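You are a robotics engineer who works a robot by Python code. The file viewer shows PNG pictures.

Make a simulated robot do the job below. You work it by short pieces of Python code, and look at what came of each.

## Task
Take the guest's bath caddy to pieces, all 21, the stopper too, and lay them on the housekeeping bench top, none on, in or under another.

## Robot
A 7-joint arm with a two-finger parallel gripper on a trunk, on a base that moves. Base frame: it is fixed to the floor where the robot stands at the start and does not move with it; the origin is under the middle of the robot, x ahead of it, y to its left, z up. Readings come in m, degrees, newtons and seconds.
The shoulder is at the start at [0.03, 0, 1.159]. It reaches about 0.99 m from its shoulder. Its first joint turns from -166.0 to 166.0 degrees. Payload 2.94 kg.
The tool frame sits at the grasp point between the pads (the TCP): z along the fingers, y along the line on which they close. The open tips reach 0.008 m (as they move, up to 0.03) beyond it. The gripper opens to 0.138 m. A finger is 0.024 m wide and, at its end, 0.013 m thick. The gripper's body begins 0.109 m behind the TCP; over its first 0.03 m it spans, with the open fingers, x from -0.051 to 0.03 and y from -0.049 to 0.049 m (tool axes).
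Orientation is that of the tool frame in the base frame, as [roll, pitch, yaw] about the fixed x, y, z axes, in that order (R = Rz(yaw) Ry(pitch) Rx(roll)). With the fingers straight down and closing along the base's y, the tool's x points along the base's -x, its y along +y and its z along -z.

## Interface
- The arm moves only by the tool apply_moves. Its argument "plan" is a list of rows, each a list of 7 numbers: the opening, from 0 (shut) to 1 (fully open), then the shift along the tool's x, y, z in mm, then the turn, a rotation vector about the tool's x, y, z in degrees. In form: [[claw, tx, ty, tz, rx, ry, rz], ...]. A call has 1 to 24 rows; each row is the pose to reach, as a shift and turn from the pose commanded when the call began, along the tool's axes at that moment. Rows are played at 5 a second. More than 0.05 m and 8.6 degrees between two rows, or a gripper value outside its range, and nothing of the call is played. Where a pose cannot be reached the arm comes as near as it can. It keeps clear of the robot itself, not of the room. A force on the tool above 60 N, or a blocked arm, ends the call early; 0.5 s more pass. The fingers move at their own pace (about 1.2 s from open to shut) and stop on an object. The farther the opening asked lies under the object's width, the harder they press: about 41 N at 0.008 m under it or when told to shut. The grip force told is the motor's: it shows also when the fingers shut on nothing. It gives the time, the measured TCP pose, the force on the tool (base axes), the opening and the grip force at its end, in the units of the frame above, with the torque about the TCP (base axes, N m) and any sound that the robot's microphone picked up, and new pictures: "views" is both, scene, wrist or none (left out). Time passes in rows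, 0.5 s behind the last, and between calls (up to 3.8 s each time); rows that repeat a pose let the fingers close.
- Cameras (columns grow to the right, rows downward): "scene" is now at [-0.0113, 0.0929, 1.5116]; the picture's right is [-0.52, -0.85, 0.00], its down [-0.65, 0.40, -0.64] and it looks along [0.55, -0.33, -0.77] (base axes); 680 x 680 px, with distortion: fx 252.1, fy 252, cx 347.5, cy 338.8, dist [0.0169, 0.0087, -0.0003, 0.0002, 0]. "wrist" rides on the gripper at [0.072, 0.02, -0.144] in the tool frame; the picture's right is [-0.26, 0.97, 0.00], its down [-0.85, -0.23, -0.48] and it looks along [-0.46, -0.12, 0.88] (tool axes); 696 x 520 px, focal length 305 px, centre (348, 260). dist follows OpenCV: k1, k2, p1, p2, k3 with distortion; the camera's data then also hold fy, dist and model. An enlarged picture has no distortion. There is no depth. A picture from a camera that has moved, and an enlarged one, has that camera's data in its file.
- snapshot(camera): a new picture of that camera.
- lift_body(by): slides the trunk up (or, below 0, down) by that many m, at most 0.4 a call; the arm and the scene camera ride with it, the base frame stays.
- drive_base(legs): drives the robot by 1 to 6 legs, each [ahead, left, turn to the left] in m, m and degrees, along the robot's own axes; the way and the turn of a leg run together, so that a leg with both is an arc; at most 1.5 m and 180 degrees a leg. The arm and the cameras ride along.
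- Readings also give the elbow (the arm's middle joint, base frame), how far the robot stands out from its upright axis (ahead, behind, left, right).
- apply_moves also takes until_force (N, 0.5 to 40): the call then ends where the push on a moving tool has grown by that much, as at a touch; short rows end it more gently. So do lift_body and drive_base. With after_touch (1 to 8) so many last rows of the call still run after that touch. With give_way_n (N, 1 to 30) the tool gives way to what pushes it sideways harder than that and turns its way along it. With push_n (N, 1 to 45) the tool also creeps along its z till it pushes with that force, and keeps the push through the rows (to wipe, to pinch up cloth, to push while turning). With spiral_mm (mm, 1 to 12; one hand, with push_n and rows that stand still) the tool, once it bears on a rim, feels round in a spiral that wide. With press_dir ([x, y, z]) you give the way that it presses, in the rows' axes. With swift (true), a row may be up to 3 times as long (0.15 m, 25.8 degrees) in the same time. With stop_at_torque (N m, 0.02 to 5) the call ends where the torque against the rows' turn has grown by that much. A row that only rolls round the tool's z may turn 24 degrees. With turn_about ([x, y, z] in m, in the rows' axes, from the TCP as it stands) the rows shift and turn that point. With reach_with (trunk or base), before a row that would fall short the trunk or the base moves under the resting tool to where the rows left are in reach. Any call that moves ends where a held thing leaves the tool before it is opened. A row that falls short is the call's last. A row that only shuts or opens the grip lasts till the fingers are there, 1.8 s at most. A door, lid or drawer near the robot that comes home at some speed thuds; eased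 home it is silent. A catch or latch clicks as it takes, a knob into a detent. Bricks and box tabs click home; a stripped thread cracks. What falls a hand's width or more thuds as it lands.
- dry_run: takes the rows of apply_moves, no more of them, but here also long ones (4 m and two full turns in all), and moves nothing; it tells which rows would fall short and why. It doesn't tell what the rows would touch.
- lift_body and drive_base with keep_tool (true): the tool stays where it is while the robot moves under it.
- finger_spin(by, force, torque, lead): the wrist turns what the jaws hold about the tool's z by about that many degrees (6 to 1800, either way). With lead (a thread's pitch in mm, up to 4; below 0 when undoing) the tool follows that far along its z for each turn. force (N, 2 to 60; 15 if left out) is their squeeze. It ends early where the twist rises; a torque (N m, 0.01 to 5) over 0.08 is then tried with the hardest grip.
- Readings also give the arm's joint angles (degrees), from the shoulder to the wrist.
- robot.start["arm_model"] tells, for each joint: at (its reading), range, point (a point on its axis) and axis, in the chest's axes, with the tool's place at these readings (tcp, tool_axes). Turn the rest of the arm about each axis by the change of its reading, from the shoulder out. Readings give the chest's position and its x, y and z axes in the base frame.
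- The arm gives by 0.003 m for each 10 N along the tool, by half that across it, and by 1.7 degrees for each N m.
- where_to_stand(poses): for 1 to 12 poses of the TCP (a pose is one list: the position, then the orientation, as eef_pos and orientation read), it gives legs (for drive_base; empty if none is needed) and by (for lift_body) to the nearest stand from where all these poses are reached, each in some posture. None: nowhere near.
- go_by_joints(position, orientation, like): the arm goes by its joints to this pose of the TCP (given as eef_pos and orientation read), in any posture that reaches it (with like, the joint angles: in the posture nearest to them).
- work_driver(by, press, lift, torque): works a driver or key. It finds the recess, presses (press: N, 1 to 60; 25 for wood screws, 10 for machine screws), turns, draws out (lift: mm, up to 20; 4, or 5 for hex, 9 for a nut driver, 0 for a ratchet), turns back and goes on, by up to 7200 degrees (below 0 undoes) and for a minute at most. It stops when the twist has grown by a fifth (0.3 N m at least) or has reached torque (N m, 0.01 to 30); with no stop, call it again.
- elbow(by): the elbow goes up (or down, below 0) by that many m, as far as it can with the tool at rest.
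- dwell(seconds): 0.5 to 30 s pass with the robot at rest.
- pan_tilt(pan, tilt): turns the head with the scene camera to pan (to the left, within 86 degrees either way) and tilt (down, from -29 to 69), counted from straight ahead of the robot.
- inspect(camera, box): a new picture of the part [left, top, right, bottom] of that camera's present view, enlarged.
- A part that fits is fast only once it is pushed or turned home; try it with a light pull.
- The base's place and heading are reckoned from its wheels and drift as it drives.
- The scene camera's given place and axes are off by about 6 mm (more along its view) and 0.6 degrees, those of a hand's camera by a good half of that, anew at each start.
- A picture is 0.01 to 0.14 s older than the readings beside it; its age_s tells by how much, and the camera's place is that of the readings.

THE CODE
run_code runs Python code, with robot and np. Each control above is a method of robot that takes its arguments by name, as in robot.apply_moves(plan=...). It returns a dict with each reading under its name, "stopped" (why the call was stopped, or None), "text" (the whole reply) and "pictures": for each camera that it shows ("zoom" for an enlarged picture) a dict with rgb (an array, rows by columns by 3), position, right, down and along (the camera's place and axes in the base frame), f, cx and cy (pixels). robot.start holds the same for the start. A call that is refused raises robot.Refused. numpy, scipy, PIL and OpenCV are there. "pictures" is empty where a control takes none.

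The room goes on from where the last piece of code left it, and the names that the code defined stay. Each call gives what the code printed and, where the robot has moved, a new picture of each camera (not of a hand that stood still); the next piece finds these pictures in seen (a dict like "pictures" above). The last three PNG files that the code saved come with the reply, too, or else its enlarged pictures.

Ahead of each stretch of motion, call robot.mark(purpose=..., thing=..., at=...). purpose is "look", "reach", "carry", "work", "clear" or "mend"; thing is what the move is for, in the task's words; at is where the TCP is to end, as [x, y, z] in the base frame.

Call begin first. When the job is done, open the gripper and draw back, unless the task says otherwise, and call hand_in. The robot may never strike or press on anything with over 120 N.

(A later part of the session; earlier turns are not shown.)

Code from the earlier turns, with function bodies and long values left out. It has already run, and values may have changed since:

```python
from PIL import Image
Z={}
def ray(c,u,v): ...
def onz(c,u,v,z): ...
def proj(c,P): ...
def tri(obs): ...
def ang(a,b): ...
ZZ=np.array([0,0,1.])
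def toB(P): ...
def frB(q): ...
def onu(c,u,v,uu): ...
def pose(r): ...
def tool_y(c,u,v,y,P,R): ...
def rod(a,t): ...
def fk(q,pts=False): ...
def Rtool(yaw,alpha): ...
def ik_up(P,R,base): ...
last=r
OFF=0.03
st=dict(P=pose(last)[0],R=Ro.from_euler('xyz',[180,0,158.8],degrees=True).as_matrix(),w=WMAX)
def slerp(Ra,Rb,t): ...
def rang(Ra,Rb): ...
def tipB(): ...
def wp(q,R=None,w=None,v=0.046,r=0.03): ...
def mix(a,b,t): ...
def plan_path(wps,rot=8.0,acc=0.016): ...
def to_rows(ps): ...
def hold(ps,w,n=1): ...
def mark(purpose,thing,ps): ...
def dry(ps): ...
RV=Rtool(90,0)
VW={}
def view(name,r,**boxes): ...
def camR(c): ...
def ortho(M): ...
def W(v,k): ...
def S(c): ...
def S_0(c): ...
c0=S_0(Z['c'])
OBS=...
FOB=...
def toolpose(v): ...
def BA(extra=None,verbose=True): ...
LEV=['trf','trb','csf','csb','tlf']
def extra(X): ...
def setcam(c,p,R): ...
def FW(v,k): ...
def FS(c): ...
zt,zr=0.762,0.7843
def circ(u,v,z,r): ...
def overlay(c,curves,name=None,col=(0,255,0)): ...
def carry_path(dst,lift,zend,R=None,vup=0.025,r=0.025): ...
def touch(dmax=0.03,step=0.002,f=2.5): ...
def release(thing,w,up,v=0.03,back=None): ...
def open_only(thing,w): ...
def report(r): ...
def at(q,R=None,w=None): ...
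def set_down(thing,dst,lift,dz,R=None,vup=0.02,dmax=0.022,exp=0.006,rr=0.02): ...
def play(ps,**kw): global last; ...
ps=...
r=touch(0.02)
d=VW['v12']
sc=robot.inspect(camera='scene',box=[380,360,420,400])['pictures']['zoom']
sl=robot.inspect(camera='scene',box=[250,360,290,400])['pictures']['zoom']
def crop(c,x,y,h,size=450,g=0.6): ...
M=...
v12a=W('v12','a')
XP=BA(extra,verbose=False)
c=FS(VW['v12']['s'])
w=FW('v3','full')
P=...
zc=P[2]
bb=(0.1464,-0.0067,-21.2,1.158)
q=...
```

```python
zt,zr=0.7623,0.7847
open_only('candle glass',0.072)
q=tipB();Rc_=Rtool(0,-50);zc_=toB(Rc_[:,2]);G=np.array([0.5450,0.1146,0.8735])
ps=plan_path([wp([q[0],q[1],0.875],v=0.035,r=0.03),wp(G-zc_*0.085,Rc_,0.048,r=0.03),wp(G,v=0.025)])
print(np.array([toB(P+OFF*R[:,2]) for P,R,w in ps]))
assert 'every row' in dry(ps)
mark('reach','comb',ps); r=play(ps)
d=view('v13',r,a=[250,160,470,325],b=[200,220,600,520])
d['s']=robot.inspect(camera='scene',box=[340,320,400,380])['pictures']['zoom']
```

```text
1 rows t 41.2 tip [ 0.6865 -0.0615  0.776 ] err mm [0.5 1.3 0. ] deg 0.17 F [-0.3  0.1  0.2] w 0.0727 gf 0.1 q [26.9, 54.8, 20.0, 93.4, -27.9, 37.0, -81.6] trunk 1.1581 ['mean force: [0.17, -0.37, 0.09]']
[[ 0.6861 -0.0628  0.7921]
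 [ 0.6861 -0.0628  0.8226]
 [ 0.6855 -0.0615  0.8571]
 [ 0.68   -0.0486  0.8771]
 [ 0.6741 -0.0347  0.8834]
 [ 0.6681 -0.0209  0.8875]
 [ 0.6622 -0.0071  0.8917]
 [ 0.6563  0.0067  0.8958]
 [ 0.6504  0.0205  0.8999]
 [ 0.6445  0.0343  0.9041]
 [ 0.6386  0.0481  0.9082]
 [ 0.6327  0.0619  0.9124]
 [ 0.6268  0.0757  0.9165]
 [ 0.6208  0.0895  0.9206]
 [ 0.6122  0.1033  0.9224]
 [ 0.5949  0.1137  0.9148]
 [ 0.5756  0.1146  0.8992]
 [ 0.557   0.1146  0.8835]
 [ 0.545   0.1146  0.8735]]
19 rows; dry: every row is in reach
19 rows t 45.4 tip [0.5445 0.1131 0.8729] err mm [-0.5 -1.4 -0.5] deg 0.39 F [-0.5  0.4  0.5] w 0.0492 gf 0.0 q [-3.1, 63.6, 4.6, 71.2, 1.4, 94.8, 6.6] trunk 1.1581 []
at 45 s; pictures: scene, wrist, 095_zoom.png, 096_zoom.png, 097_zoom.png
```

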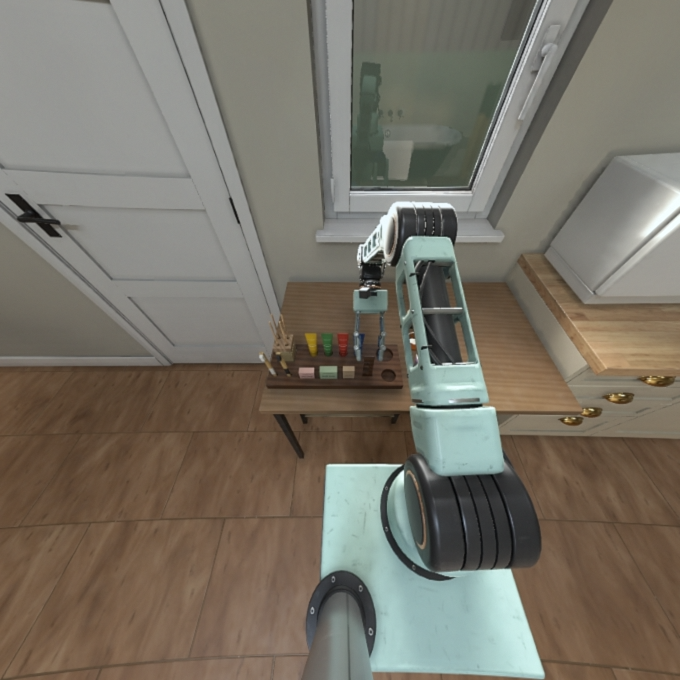

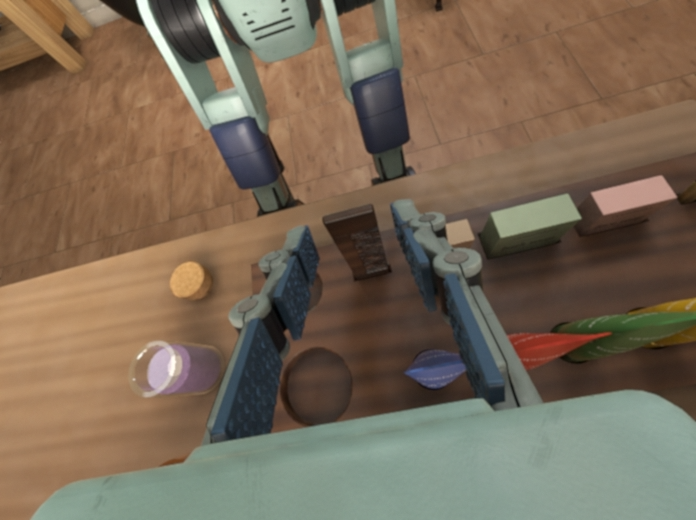

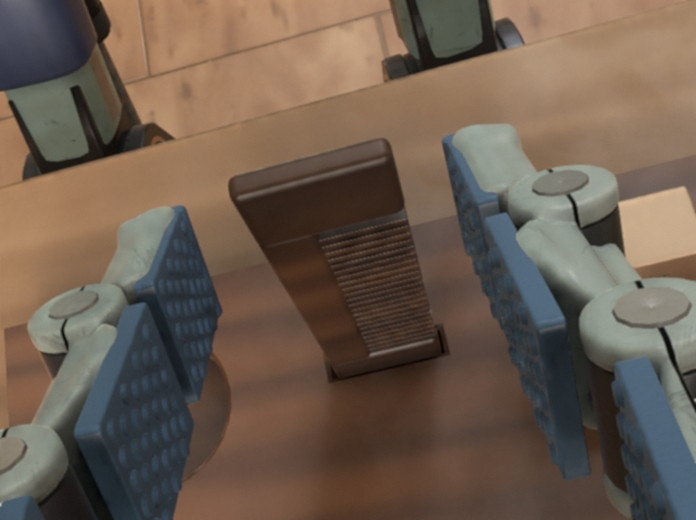

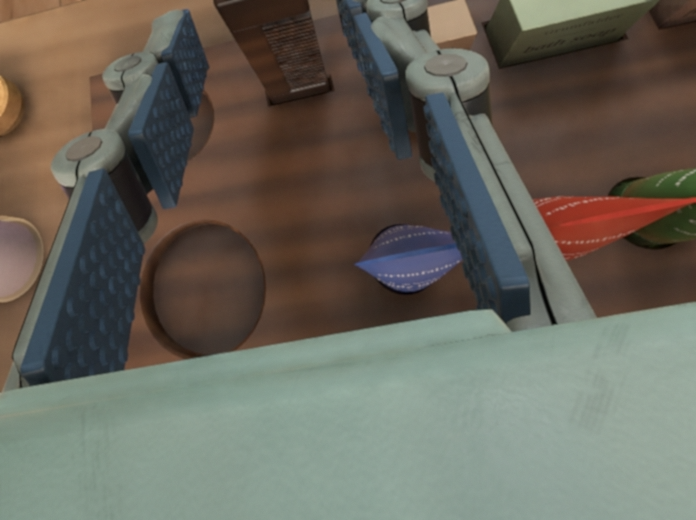

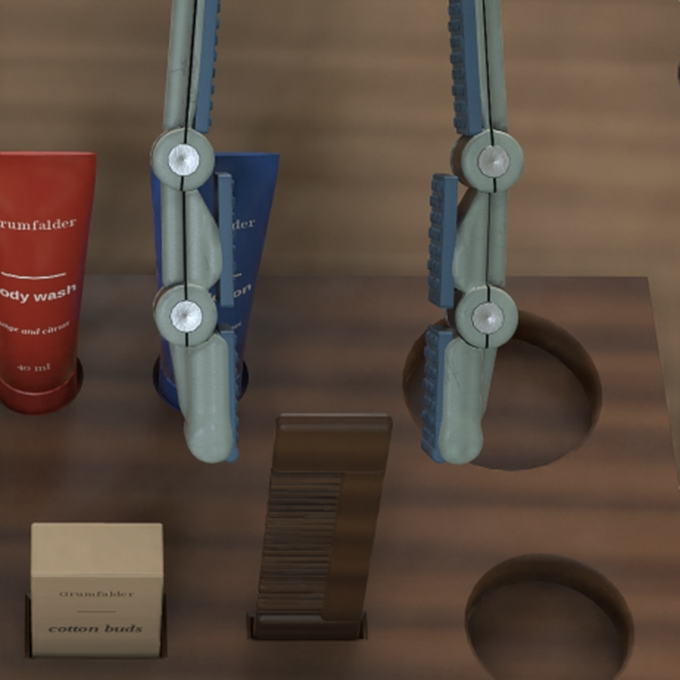

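```python
v13a,v13b,v13f=W('v13','a'),W('v13','b'),W('v13','full');s13=S(VW['v13']['s']);s12=S(VW['v12']['s']);v3f=W('v3','full')
OBS['cbr']=[(s12,448,359),(v3f,567,349),(v13a,230,186)]
OBS['cbl']=[(s12,333,359),(v3f,564.8,392.2),(v13a,390,147)]
OBS['csb']+=[(v13a,329,382)]
OBS['cslf']=[(s12,304,584),(v13a,443,323)];LEV.append('cslf')
OBS['t4r']=[(s12,336,97),(v13b,355,264),(c0,163,110)]
OBS['t3l']+=[(v13f,612,333)]
OBS['trf']+=[(v13b,90,77)]
FOB+=[('v13',1,-1,0,v13a,186,206),('v13',-1,-1,0,v13a,221,310),('v13',1,1,0,v13a,443,136),('v13',1,1,0,s13,236,461),('v13',1,-1,0,s13,436,463)]
XP=BA(extra)
P,R=toolpose('v13')
for k in ['cbr','cbl']: print(k,R.T@(XP[k]-P))
print('corner',toB(P+R@[0.012,0,0.0295]))
```

```text
trf    [0.5072 0.0023 0.7865] [0.4 0.7 1.2 0.9 0.9 0.5 0.5 0.5]
brf    [0.5073 0.0023 0.7641] [0.2 0.1 0.5 0.6]
trb    [0.6673 0.0033 0.7866] [0.5 0.2 0.4 1.  0.5 0.2 0.3]
wickb  [0.625  0.0521 0.846 ] [0.1 0.2 0.1 0.3]
wickt  [0.6253 0.052  0.8535] [0.2 0.1 0.3 0.2]
cork   [0.5429 0.0453 0.8504] [0.4 0.4 0.1 0.5 0.4 1.1]
csf    [0.5379 0.0975 0.7866] [0.2 0.6 1.  0.6 1.1 0.3 0.2]
csb    [0.5472 0.0975 0.7867] [0.5 1.2 0.3 0.2 0.3 0.3 0.6 0.3]
t1r    [0.6278 0.276  0.8933] [0.6 0.1 0.5]
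t1l    [0.6281 0.3112 0.8927] [0.5 0.3 0.6]
tlf    [0.5035 0.4319 0.7866] [0.3 0.6]
t4l    [0.6285 0.161  0.8931] [0.4 0.4 0.6]
t3l    [0.6288 0.2114 0.8929] [0.6 0.2 0.6]
cbr    [0.5434 0.1001 0.8934] [0.4 0.7 0.6]
cbl    [0.5434 0.1293 0.8929] [0.5 1.  0.1]
cslf   [0.5378 0.1316 0.7866] [0.2 0.2]
t4r    [0.6294 0.1257 0.8929] [0.5 0.1 0.5]
fingers [0.5 0.8 1.3 0.7 0.9 1.5 1.6 1.3 0.1 0.4 0.5 1.5 0.8 0.9 1.  0.8 0.2 0.2 0.4] {'v0': np.float64(0.0068), 'v13': np.float64(0.0302), 'v2': np.float64(0.0268)} [-0.0004  0.001  -0.0002]
wt [-0.0014 -0.0037  0.0007] +- [0.0005 0.0004 0.0009]
wr [ 0.0083 -0.0031  0.0019] +- [0.0022 0.0017 0.0018]
st [0.0051 0.0037 0.0066] +- [0.0026 0.0029 0.0025]
sr [-0.0048  0.0037 -0.005 ] +- [0.0036 0.0033 0.0025]
odo [-0.0006 -0.0012  0.0035] +- [0.0012 0.0015 0.0023]
X sd [0.0006 0.0005 0.001 ]
cbr [ 0.0163 -0.0136  0.018 ]
cbl [0.016  0.0156 0.0183]
corner [0.5374 0.1137 0.8827]
at 45 s; pictures: none, as the robot has not moved
```

```python
zt,zr=0.7641,0.7866
def boxpts(lo,hi,s=0.006):
    ax=[np.linspace(a,b,max(2,int(np.ceil((b-a)/s))+1)) for a,b in zip(lo,hi)]
    G=np.stack(np.meshgrid(*ax,indexing='ij'),-1).reshape(-1,3)
    m=np.any(np.isclose(G,lo)|np.isclose(G,hi),1);return G[m]
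FIX=dict(body=boxpts([-.055,-.049,-.19],[.03,.049,-.109],.01),wrist=boxpts([-.045,-.045,-.32],[.045,.045,-.19],.012),cam=boxpts([.05,-.005,-.185],[.105,.048,-.135],.01))
def handpts(w):
    f=np.vstack([boxpts([-.012,w/2,0],[.012,w/2+.013,.03],.004),boxpts([-.016,w/2,-.055],[.016,w/2+.02,.002],.005)])
    p=boxpts([-.014,-.009,-.109],[.014,.009,-.045],.006);t=(-.045-p[:,2])/.064;p[:,1]+=(w/2+.012)*(1-t)+.035*t
    f=np.vstack([f,p]);return dict(FIX,fing=np.vstack([f,f*[1,-1,1]]))
def bx(u,v,hu,hv,z1,z0=0.76): return (np.array([u-hu,v-hv,z0]),np.array([u+hu,v+hv,z1]))
OB=dict(bench=bx(.735,-.04,.302,.487,zt,.7),tray=bx(.586,.217,.082,.216,zr),counter=bx(.75,-.85,.33,.31,.93,.5),
 candle=bx(.78,-.06,.023,.023,.835),cup=bx(.686,-.062,.028,.028,.80),jar=bx(.592,-.064,.022,.022,.825),stopper=bx(.505,-.07,.019,.019,.783),
 t1=bx(.628,.2935,.012,.018,.893),t2=bx(.6285,.2435,.012,.018,.893),t3=bx(.6287,.1935,.012,.018,.893),t4=bx(.629,.1434,.012,.018,.893),
 s1=bx(.541,.306,.011,.024,.82),s2=bx(.5415,.238,.011,.028,.825),s3=bx(.542,.175,.01,.018,.83),
 br1=bx(.538,.417,.012,.012,.92),br2=bx(.538,.371,.012,.012,.92),dif=bx(.621,.383,.028,.028,.865),reeds=bx(.621,.383,.018,.018,.975))
def clear(ps,held=None,skip=(),show=0.02,w=None,sub=3):
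    """held: points in the tool frame"""
    K=[(st['P'],st['R'],st['w'])]+list(ps);best={}
    for i in range(len(K)-1):
        for t in np.linspace(0,1,sub+1)[1:]:
            P,R,w_=mix(K[i],K[i+1],t);H=handpts(w_ if w is None else w)
            if held is not None: H['held']=held
            for part,pts in H.items():
                Q=toB(P+pts@R.T)
                for n,(lo,hi) in OB.items():
                    if n in skip or (part,n) in skip: continue
                    dd=np.maximum(lo-Q,Q-hi);dist=(np.linalg.norm(np.maximum(dd,0),axis=1)+np.minimum(dd.max(1),0)).min()
                    if dist<best.get((part,n),(1,))[0]: best[(part,n)]=(dist,i+t)
    out={f'{a}/{b}':(round(d*1000),round(float(i),1)) for (a,b),(d,i) in best.items() if d<show};print('clearance mm,row:',out);return out
def heldbox(lo,hi,s=0.005): return (frB(boxpts(lo,hi,s))-st['P'])@st['R']
held=heldbox([.5407,.0997,.774],[.5462,.1297,.893])
q=tipB();RL=Rtool(90,37.5)
Gl=np.array([0.815,0.29,zt+0.012*np.sin(np.radians(37.5))+0.008])
ps=plan_path([wp(q+[0,0,0.03],w=0.023,v=0.02,r=0.008),wp(q+[0.01,0,0.135],slerp(st['R'],RL,0.15),r=0.04),wp([0.74,0.2,0.99],slerp(st['R'],RL,0.6),r=0.06),wp(Gl+[0,0,0.04],RL,r=0.025),wp(Gl,v=0.025)])
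ps=[(P,R,0.023) for P,R,w in ps]
dry(ps);clear(ps,held,w=0.03,show=0.04)
Q=toB(ps[-1][0]+held@ps[-1][1].T);print(Q.min(0),Q.max(0))
```

```text
19 rows; dry: every row is in reach
clearance mm,row: {'fing/bench': (8, 19.0), 'fing/t3': (32, 0.3), 'fing/t4': (19, 0.3), 'held/bench': (7, 19.0), 'held/tray': (-8, 0.3), 'held/t2': (34, 7.3), 'held/t3': (18, 6.7), 'held/t4': (15, 5.7), 'held/s3': (23, 2.7)}
[0.7996 0.2702 0.7709] [0.8296 0.3893 0.7816]
at 45 s; pictures: scene, wrist
```

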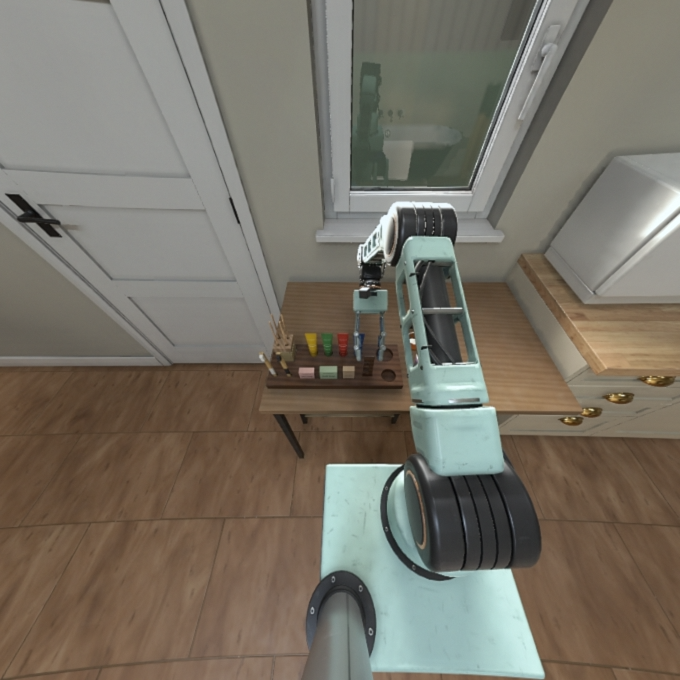

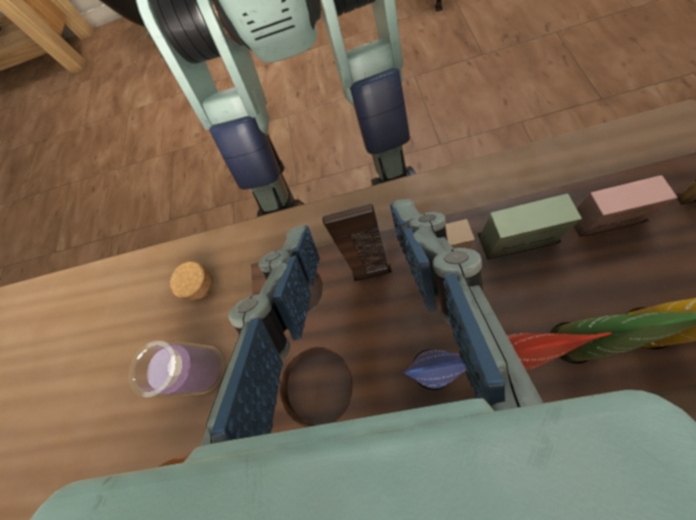

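```python
q=tipB()
ps=[at(q+[0,0.0006,0],w=0.023)]
mark('reach','comb',ps); r=play(ps)
assert 0.026<r['width']<0.032 and r['gripper_force']>10
q=tipB()
ps=plan_path([wp(q+[0,0,0.03],v=0.02,r=0.008),wp(q+[0.008,0,0.15],slerp(st['R'],RL,0.15),r=0.04),wp([0.74,0.2,1.0],slerp(st['R'],RL,0.6),r=0.06),wp(Gl+[0,0,0.04],RL,r=0.025),wp(Gl,v=0.025)])
robot.mark(purpose='carry',thing='comb',at=[float(x) for x in ps[-1][0]-ZZ*0.007]); r=play(ps)
d=view('v14',r,a=[230,180,530,440])
d['s']=robot.inspect(camera='scene',box=[280,280,360,360])['pictures']['zoom']
```

```text
1 rows t 46.6 tip [0.5449 0.1151 0.8722] err mm [-0.   0.1 -1.2] deg 0.3 F [ 0.3  0.2 -0.6] w 0.0301 gf 28.1 q [-3.0, 63.4, 4.6, 71.3, 1.7, 94.8, 6.9] trunk 1.1581 []
19 rows t 50.8 tip [0.8156 0.2917 0.779 ] err mm [ 0.6  1.6 -0.5] deg 0.22 F [-0.3  0.7 -0.8] w 0.0301 gf 27.8 q [11.5, 81.6, 38.0, 52.9, 0.1, 50.6, -93.6] trunk 1.1582 []
at 51 s; pictures: scene, wrist, 104_zoom.png, 105_zoom.png
```

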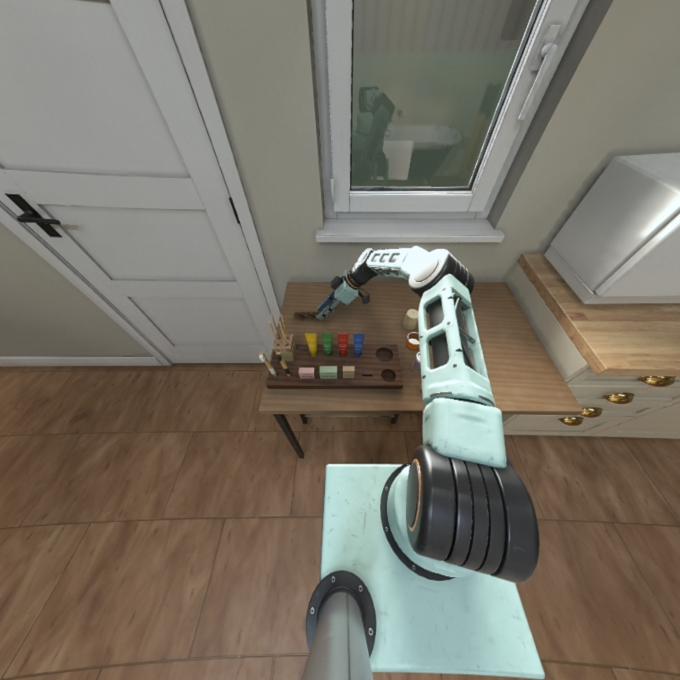

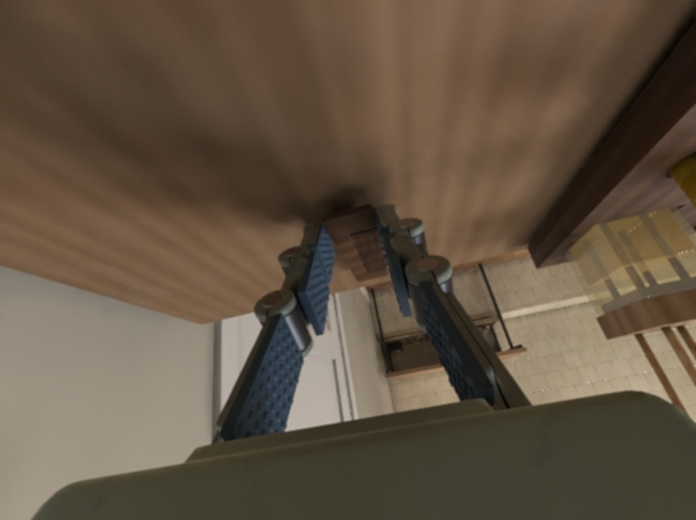

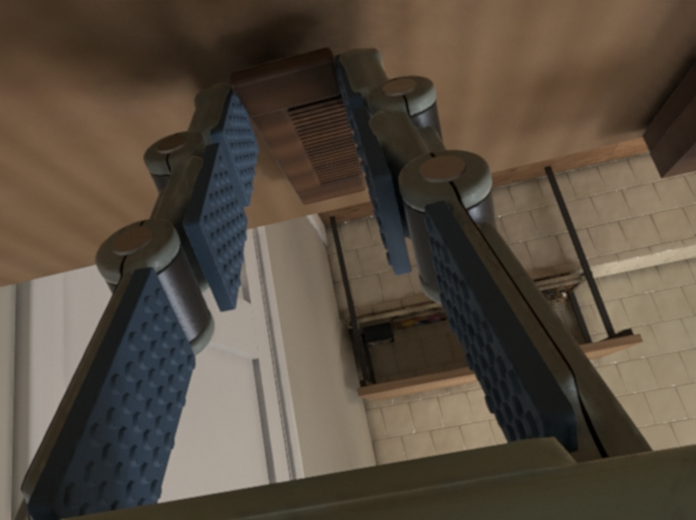

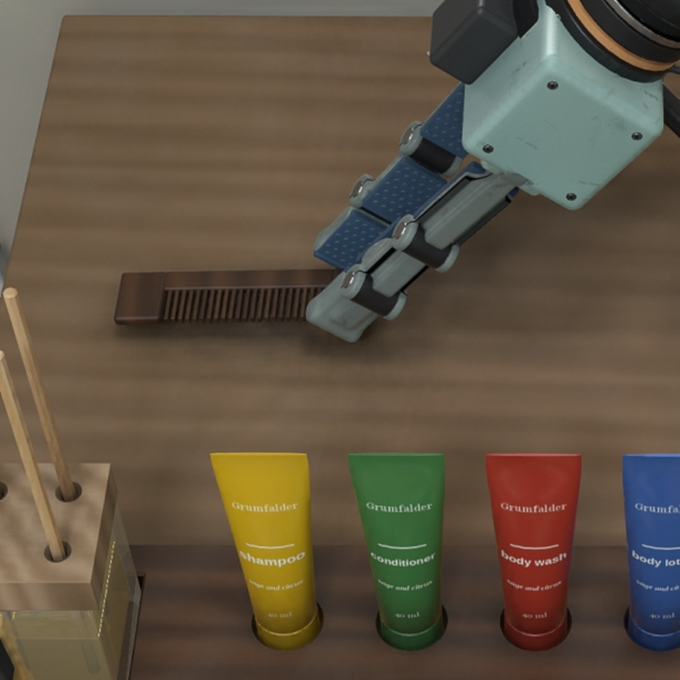

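```python
d=VW['v14'];d['b']=robot.inspect(camera='wrist',box=[500,190,696,400])['pictures']['zoom']
r=touch(0.015,step=0.0015,f=2.0)
P,R=pose(r);print('corner',toB(P+R@[0.012,0,0.03]))
open_only('comb',0.046)
sc=robot.inspect(camera='scene',box=[280,280,360,360])['pictures']['zoom']
```

```text
10 rows t 53.4 tip [0.8152 0.2911 0.7672] err mm [-0.   0.6  2.8] deg 0.31 F [0.7 0.5 0.2] w 0.0301 gf 28.2 q [11.5, 82.8, 38.0, 52.8, 0.0, 49.7, -94.4] trunk 1.1581 ['stopped in row 10: the force on the tool changed by as much as was asked; the commanded pose now lies on the r']
corner [0.8152 0.2816 0.7598]
1 rows t 54.2 tip [0.8151 0.2911 0.7674] err mm [-0.1  0.5  0.2] deg 0.31 F [0.8 0.2 1.2] w 0.0459 gf 0.1 q [11.5, 82.7, 38.0, 52.8, 0.0, 49.7, -94.4] trunk 1.1581 ['mean force: [0.41, -0.02, 0.58]']
at 54 s; pictures: scene, wrist, 107_zoom.png, 110_zoom.png
```

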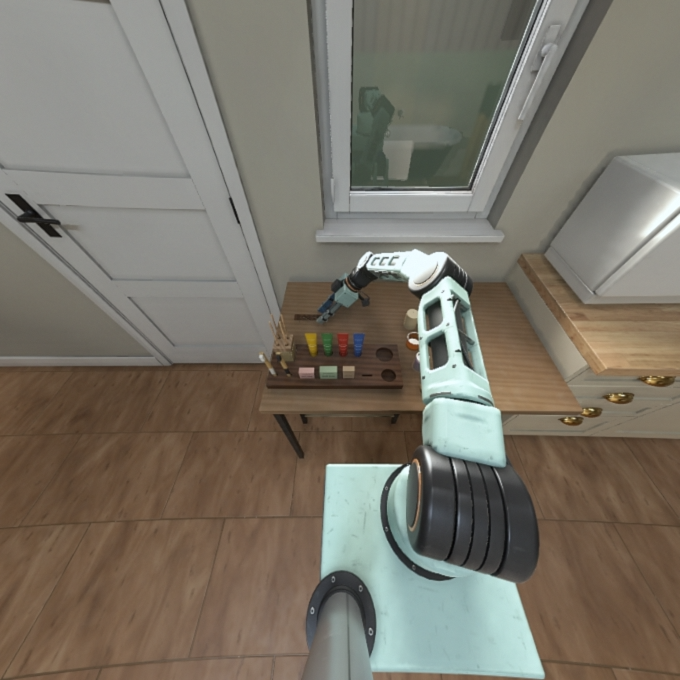

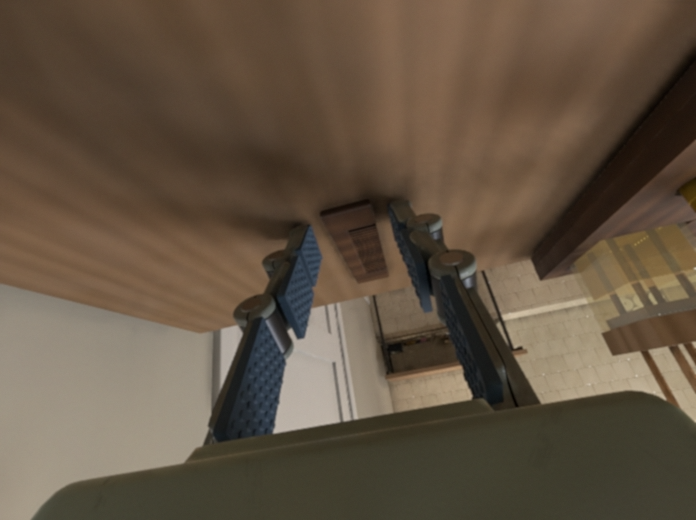

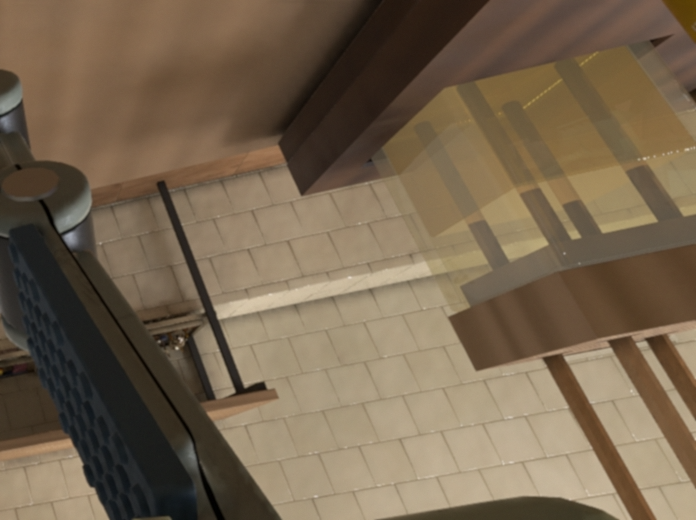

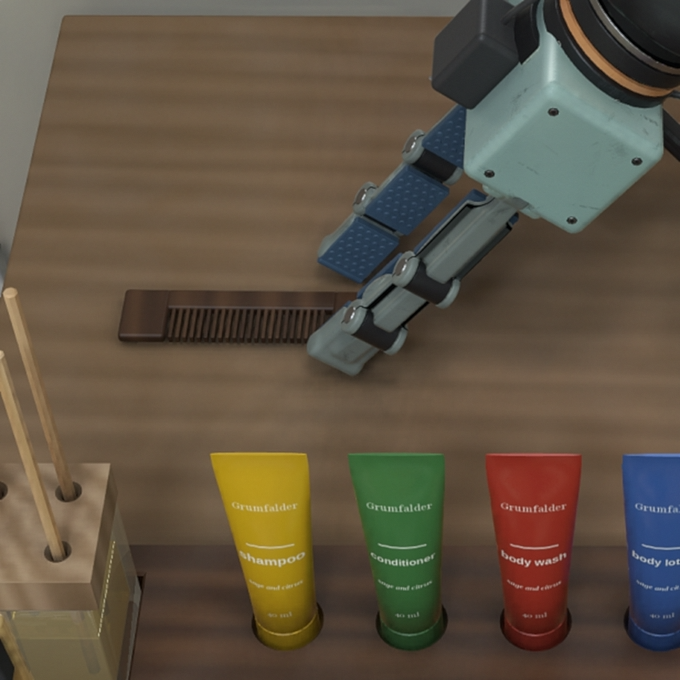

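```python
OB['comb']=bx(.815,.33,.015,.06,.77)
q=tipB()
ps=plan_path([wp(q+[0,-0.012,0.04],v=0.03,r=0.02),wp([0.70,0.29,0.93],RV,0.036,r=0.04),wp([0.628,0.2935,0.925],r=0.022),wp([0.628,0.2935,0.860],v=0.025)])
assert 'every row' in dry(ps);o=clear(ps,skip=['comb',('fing','bench'),('fing','t1')])
assert all(v[0]>=10 for v in o.values())
mark('reach','shampoo tube',ps); r=play(ps)
d=view('v15',r,a=[260,150,460,300],b=[250,230,610,430])
d['s']=robot.inspect(camera='scene',box=[260,300,340,380])['pictures']['zoom']
```

```text
11 rows; dry: every row is in reach
clearance mm,row: {'fing/t2': (17, 10.7)}
11 rows t 56.9 tip [0.6276 0.2946 0.86  ] err mm [-0.3  0.9  0. ] deg 0.32 F [-0.2 -0.7  0. ] w 0.0368 gf 0.1 q [-15.2, 43.0, 16.6, 97.3, -16.6, 42.1, -49.5] trunk 1.1582 []
at 57 s; pictures: scene, wrist, 115_zoom.png, 116_zoom.png, 117_zoom.png
```

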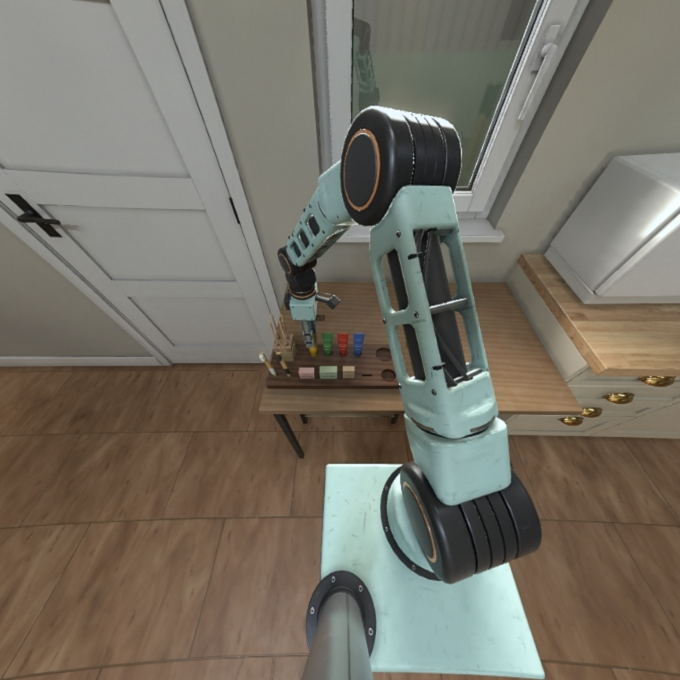

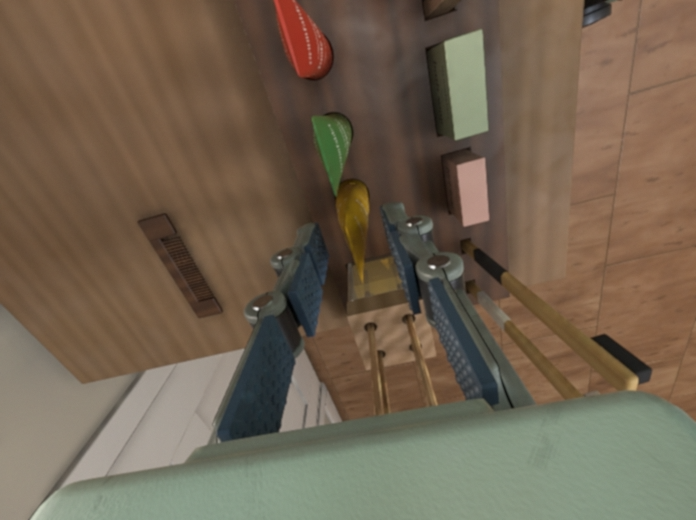

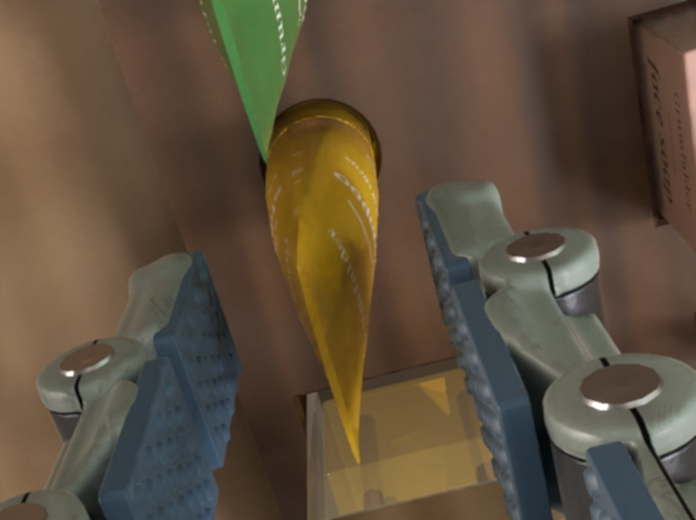

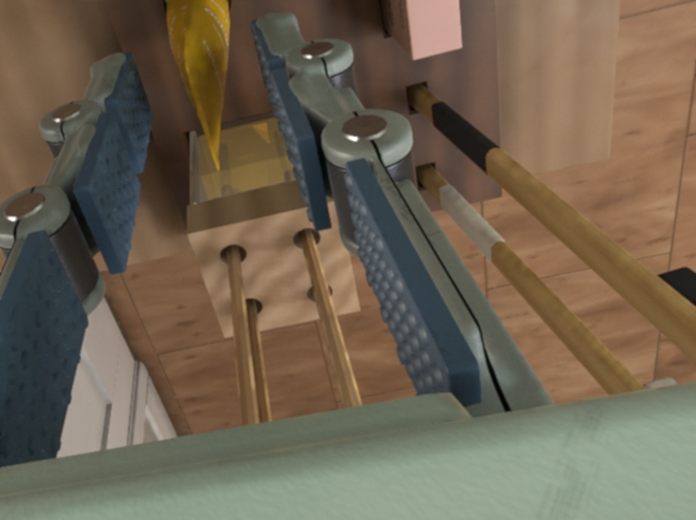

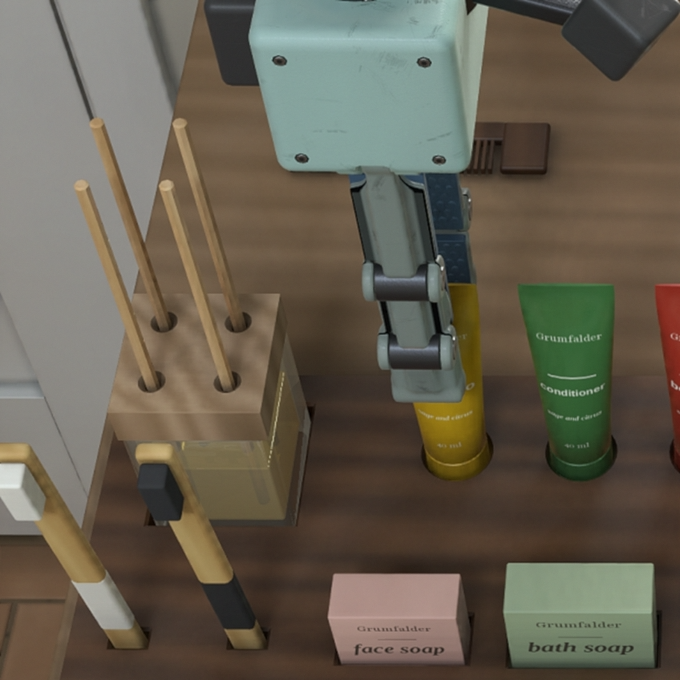

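```python
d=VW['v15'];d['c']=robot.inspect(camera='wrist',box=[290,0,610,240])['pictures']['zoom'];d['e']=robot.inspect(camera='wrist',box=[440,225,680,405])['pictures']['zoom']
ps=hold([],0.009);mark('reach','shampoo tube',ps); r=play(ps)
d=view('v16',r,a=[260,150,460,300])
```

```text
1 rows t 57.6 tip [0.6278 0.2945 0.8598] err mm [-0.1  0.6 -0.2] deg 0.32 F [ 0.5 -0.4 -0.1] w 0.0125 gf 13.7 q [-15.2, 43.0, 16.6, 97.4, -16.7, 42.1, -49.5] trunk 1.1581 ['mean force: [0.32, 0.14, 0.09]']
at 58 s; pictures: scene, wrist, 119_zoom.png, 120_zoom.png, 123_zoom.png
```

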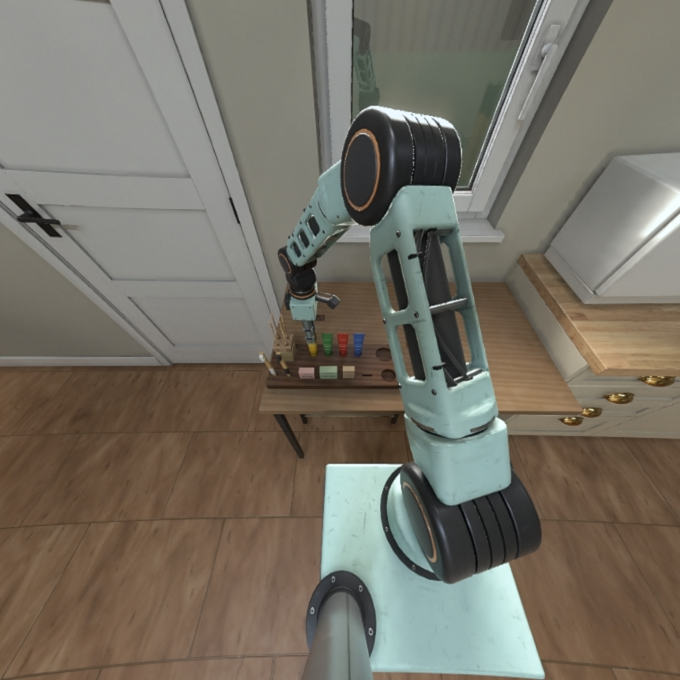

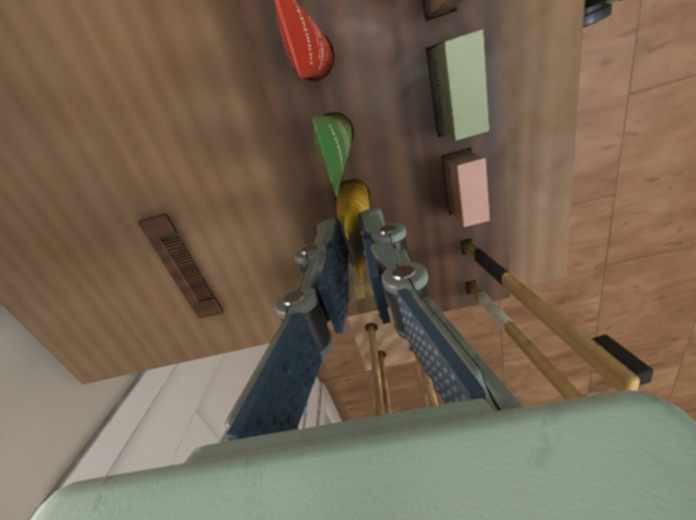

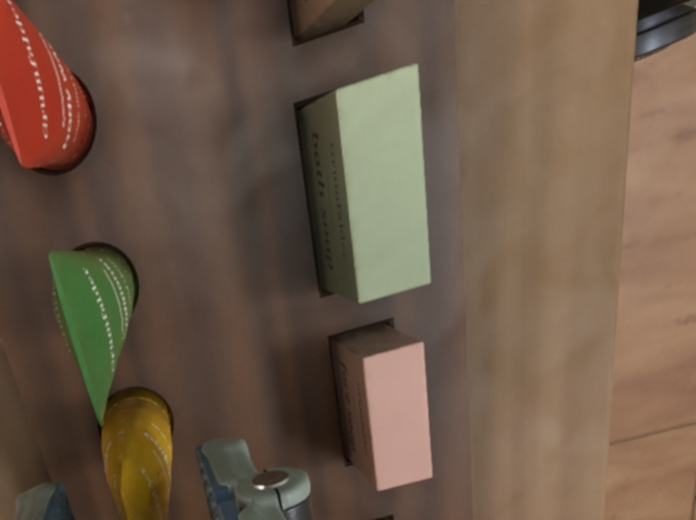

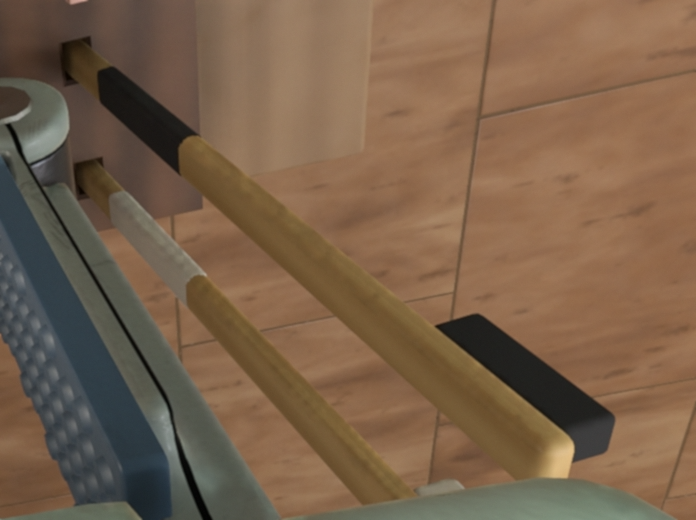

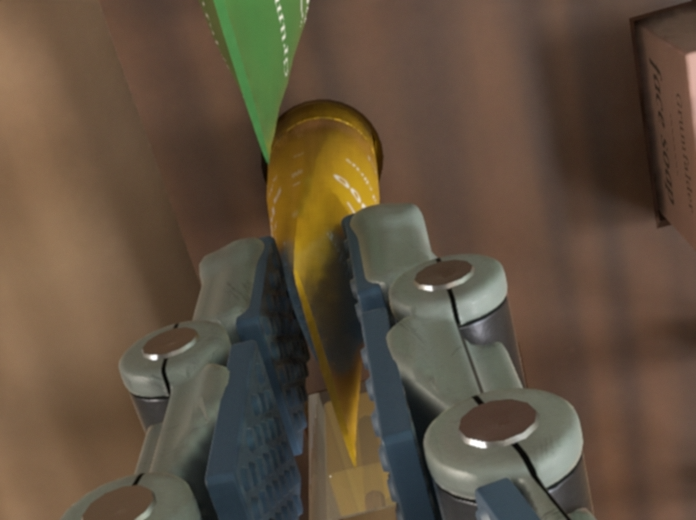

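```python
def tube_carry(name,key,dst):
    q=tipB();w0=last['width']
    held=heldbox([q[0]-.012,q[1]-.018,.774],[q[0]+.012,q[1]+.018,.893])
    ps=plan_path([wp(q+[0,0,0.042],v=0.02,r=0.018),wp([q[0]+0.07,q[1],q[2]+0.042],r=0.03),wp([dst[0],dst[1],q[2]+0.036],r=0.025),wp([dst[0],dst[1],q[2]-0.004],v=0.025)])
    assert 'every row' in dry(ps);o=clear(ps,held,skip=[key,('held','tray'),('held','bench')],w=w0)
    assert all(v[0]>=10 for v in o.values())
    robot.mark(purpose='carry',thing=name,at=[float(x) for x in ps[-1][0]-ZZ*0.007]); r=play(ps)
    assert not r['stopped'] and abs(r['width']-w0)<0.002
    OB[key]=bx(dst[0],dst[1],.012,.018,.883)
    return r
r=tube_carry('shampoo tube','t1',[0.80,0.215])
d=view('v17',r,a=[260,150,460,300])
d['s']=robot.inspect(camera='scene',box=[300,270,380,350])['pictures']['zoom']
```

```text
9 rows; dry: every row is in reach
clearance mm,row: {'fing/t2': (16, 0.3), 'held/t2': (14, 1.7)}
9 rows t 59.9 tip [0.7993 0.2153 0.8544] err mm [-0.7  0.2 -1.6] deg 0.32 F [-0.2  0.2  0. ] w 0.0125 gf 14.2 q [-6.3, 62.2, 16.6, 58.6, -16.5, 61.3, -67.3] trunk 1.1582 []
at 60 s; pictures: scene, wrist, 128_zoom.png, 129_zoom.png
```

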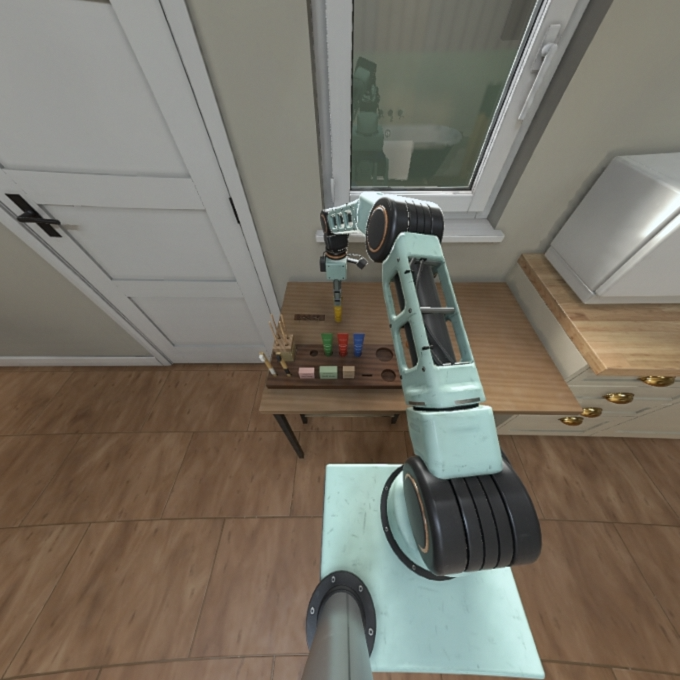

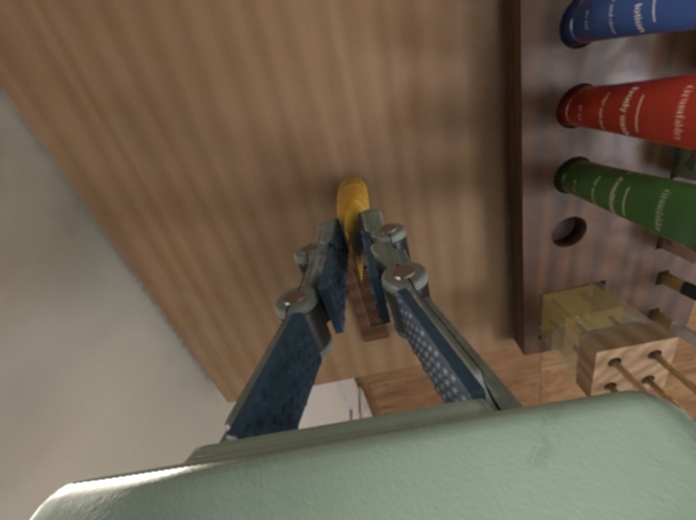

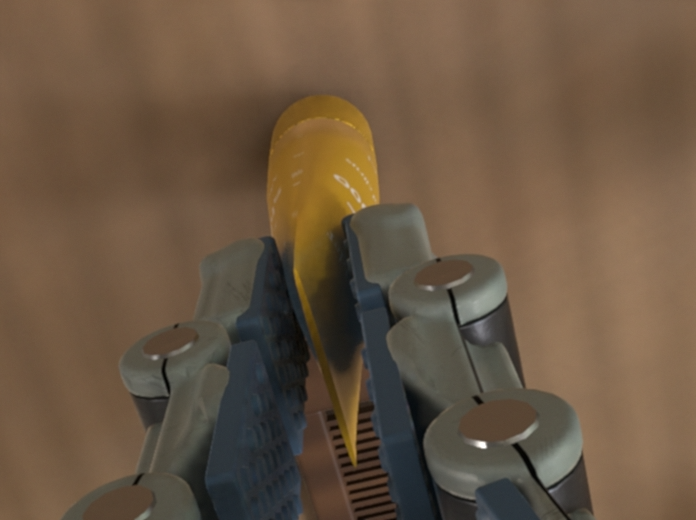

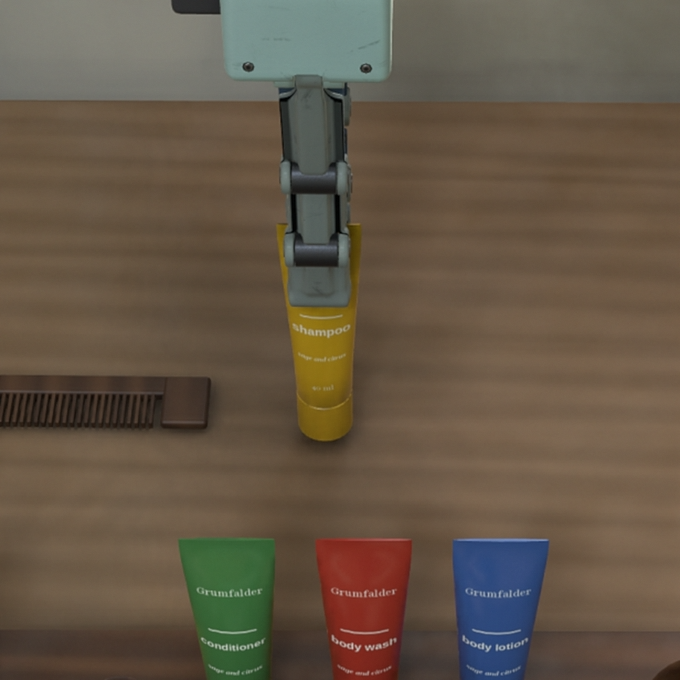

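```python
def put(name,w,dmax=0.0165):
    r=touch(dmax,step=0.0015,f=2.0);assert r['stopped']
    open_only(name,w)
def tube_reach(name,key,uv,prev):
    q=tipB()
    ps=plan_path([wp([q[0],q[1],0.928],v=0.03,r=0.025),wp([uv[0],uv[1],0.928],RV,0.036,r=0.022),wp([uv[0],uv[1],0.860],v=0.025)])
    assert 'every row' in dry(ps);o=clear(ps,skip=[('fing',prev),('fing',key)])
    assert all(v[0]>=10 for v in o.values())
    ps=hold(ps,0.0085)
    mark('reach',name,ps); r=play(ps);assert 0.010<r['width']<0.016 and r['gripper_force']>8
    return r
put('shampoo tube',0.036)
r=tube_reach('conditioner tube','t2',[0.6285,0.2435],'t1')
d=view('v18',r,a=[260,150,460,300])
d['s']=robot.inspect(camera='scene',box=[290,280,390,380])['pictures']['zoom']
```

```text
11 rows t 62.1 tip [0.7994 0.2148 0.8466] err mm [-0.4 -0.4  7.5] deg 0.3 F [ 0.3  0.2 -0.3] w 0.0125 gf 14.3 q [-6.3, 62.9, 16.4, 58.7, -16.6, 60.4, -67.2] trunk 1.1581 ['stopped in row 9: the force on the tool changed by as much as was asked; the commanded pose now lies on the ro']
1 rows t 62.6 tip [0.7994 0.2148 0.8465] err mm [-0.4 -0.4 -0.1] deg 0.3 F [0.7 0.9 0.1] w 0.0364 gf 0.1 q [-6.3, 62.9, 16.4, 58.7, -16.6, 60.4, -67.2] trunk 1.1581 ['mean force: [-0.23, 0.3, -0.13]']
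10 rows; dry: every row is in reach
clearance mm,row: {'fing/t3': (17, 9.7)}
11 rows t 66.0 tip [0.6284 0.2442 0.8606] err mm [-0.1  0.6  0.6] deg 0.28 F [1.  0.2 0.5] w 0.0125 gf 16.6 q [-9.5, 40.6, 16.9, 102.0, -16.9, 39.8, -54.0] trunk 1.1581 []
at 66 s; pictures: scene, wrist, 136_zoom.png, 137_zoom.png
```

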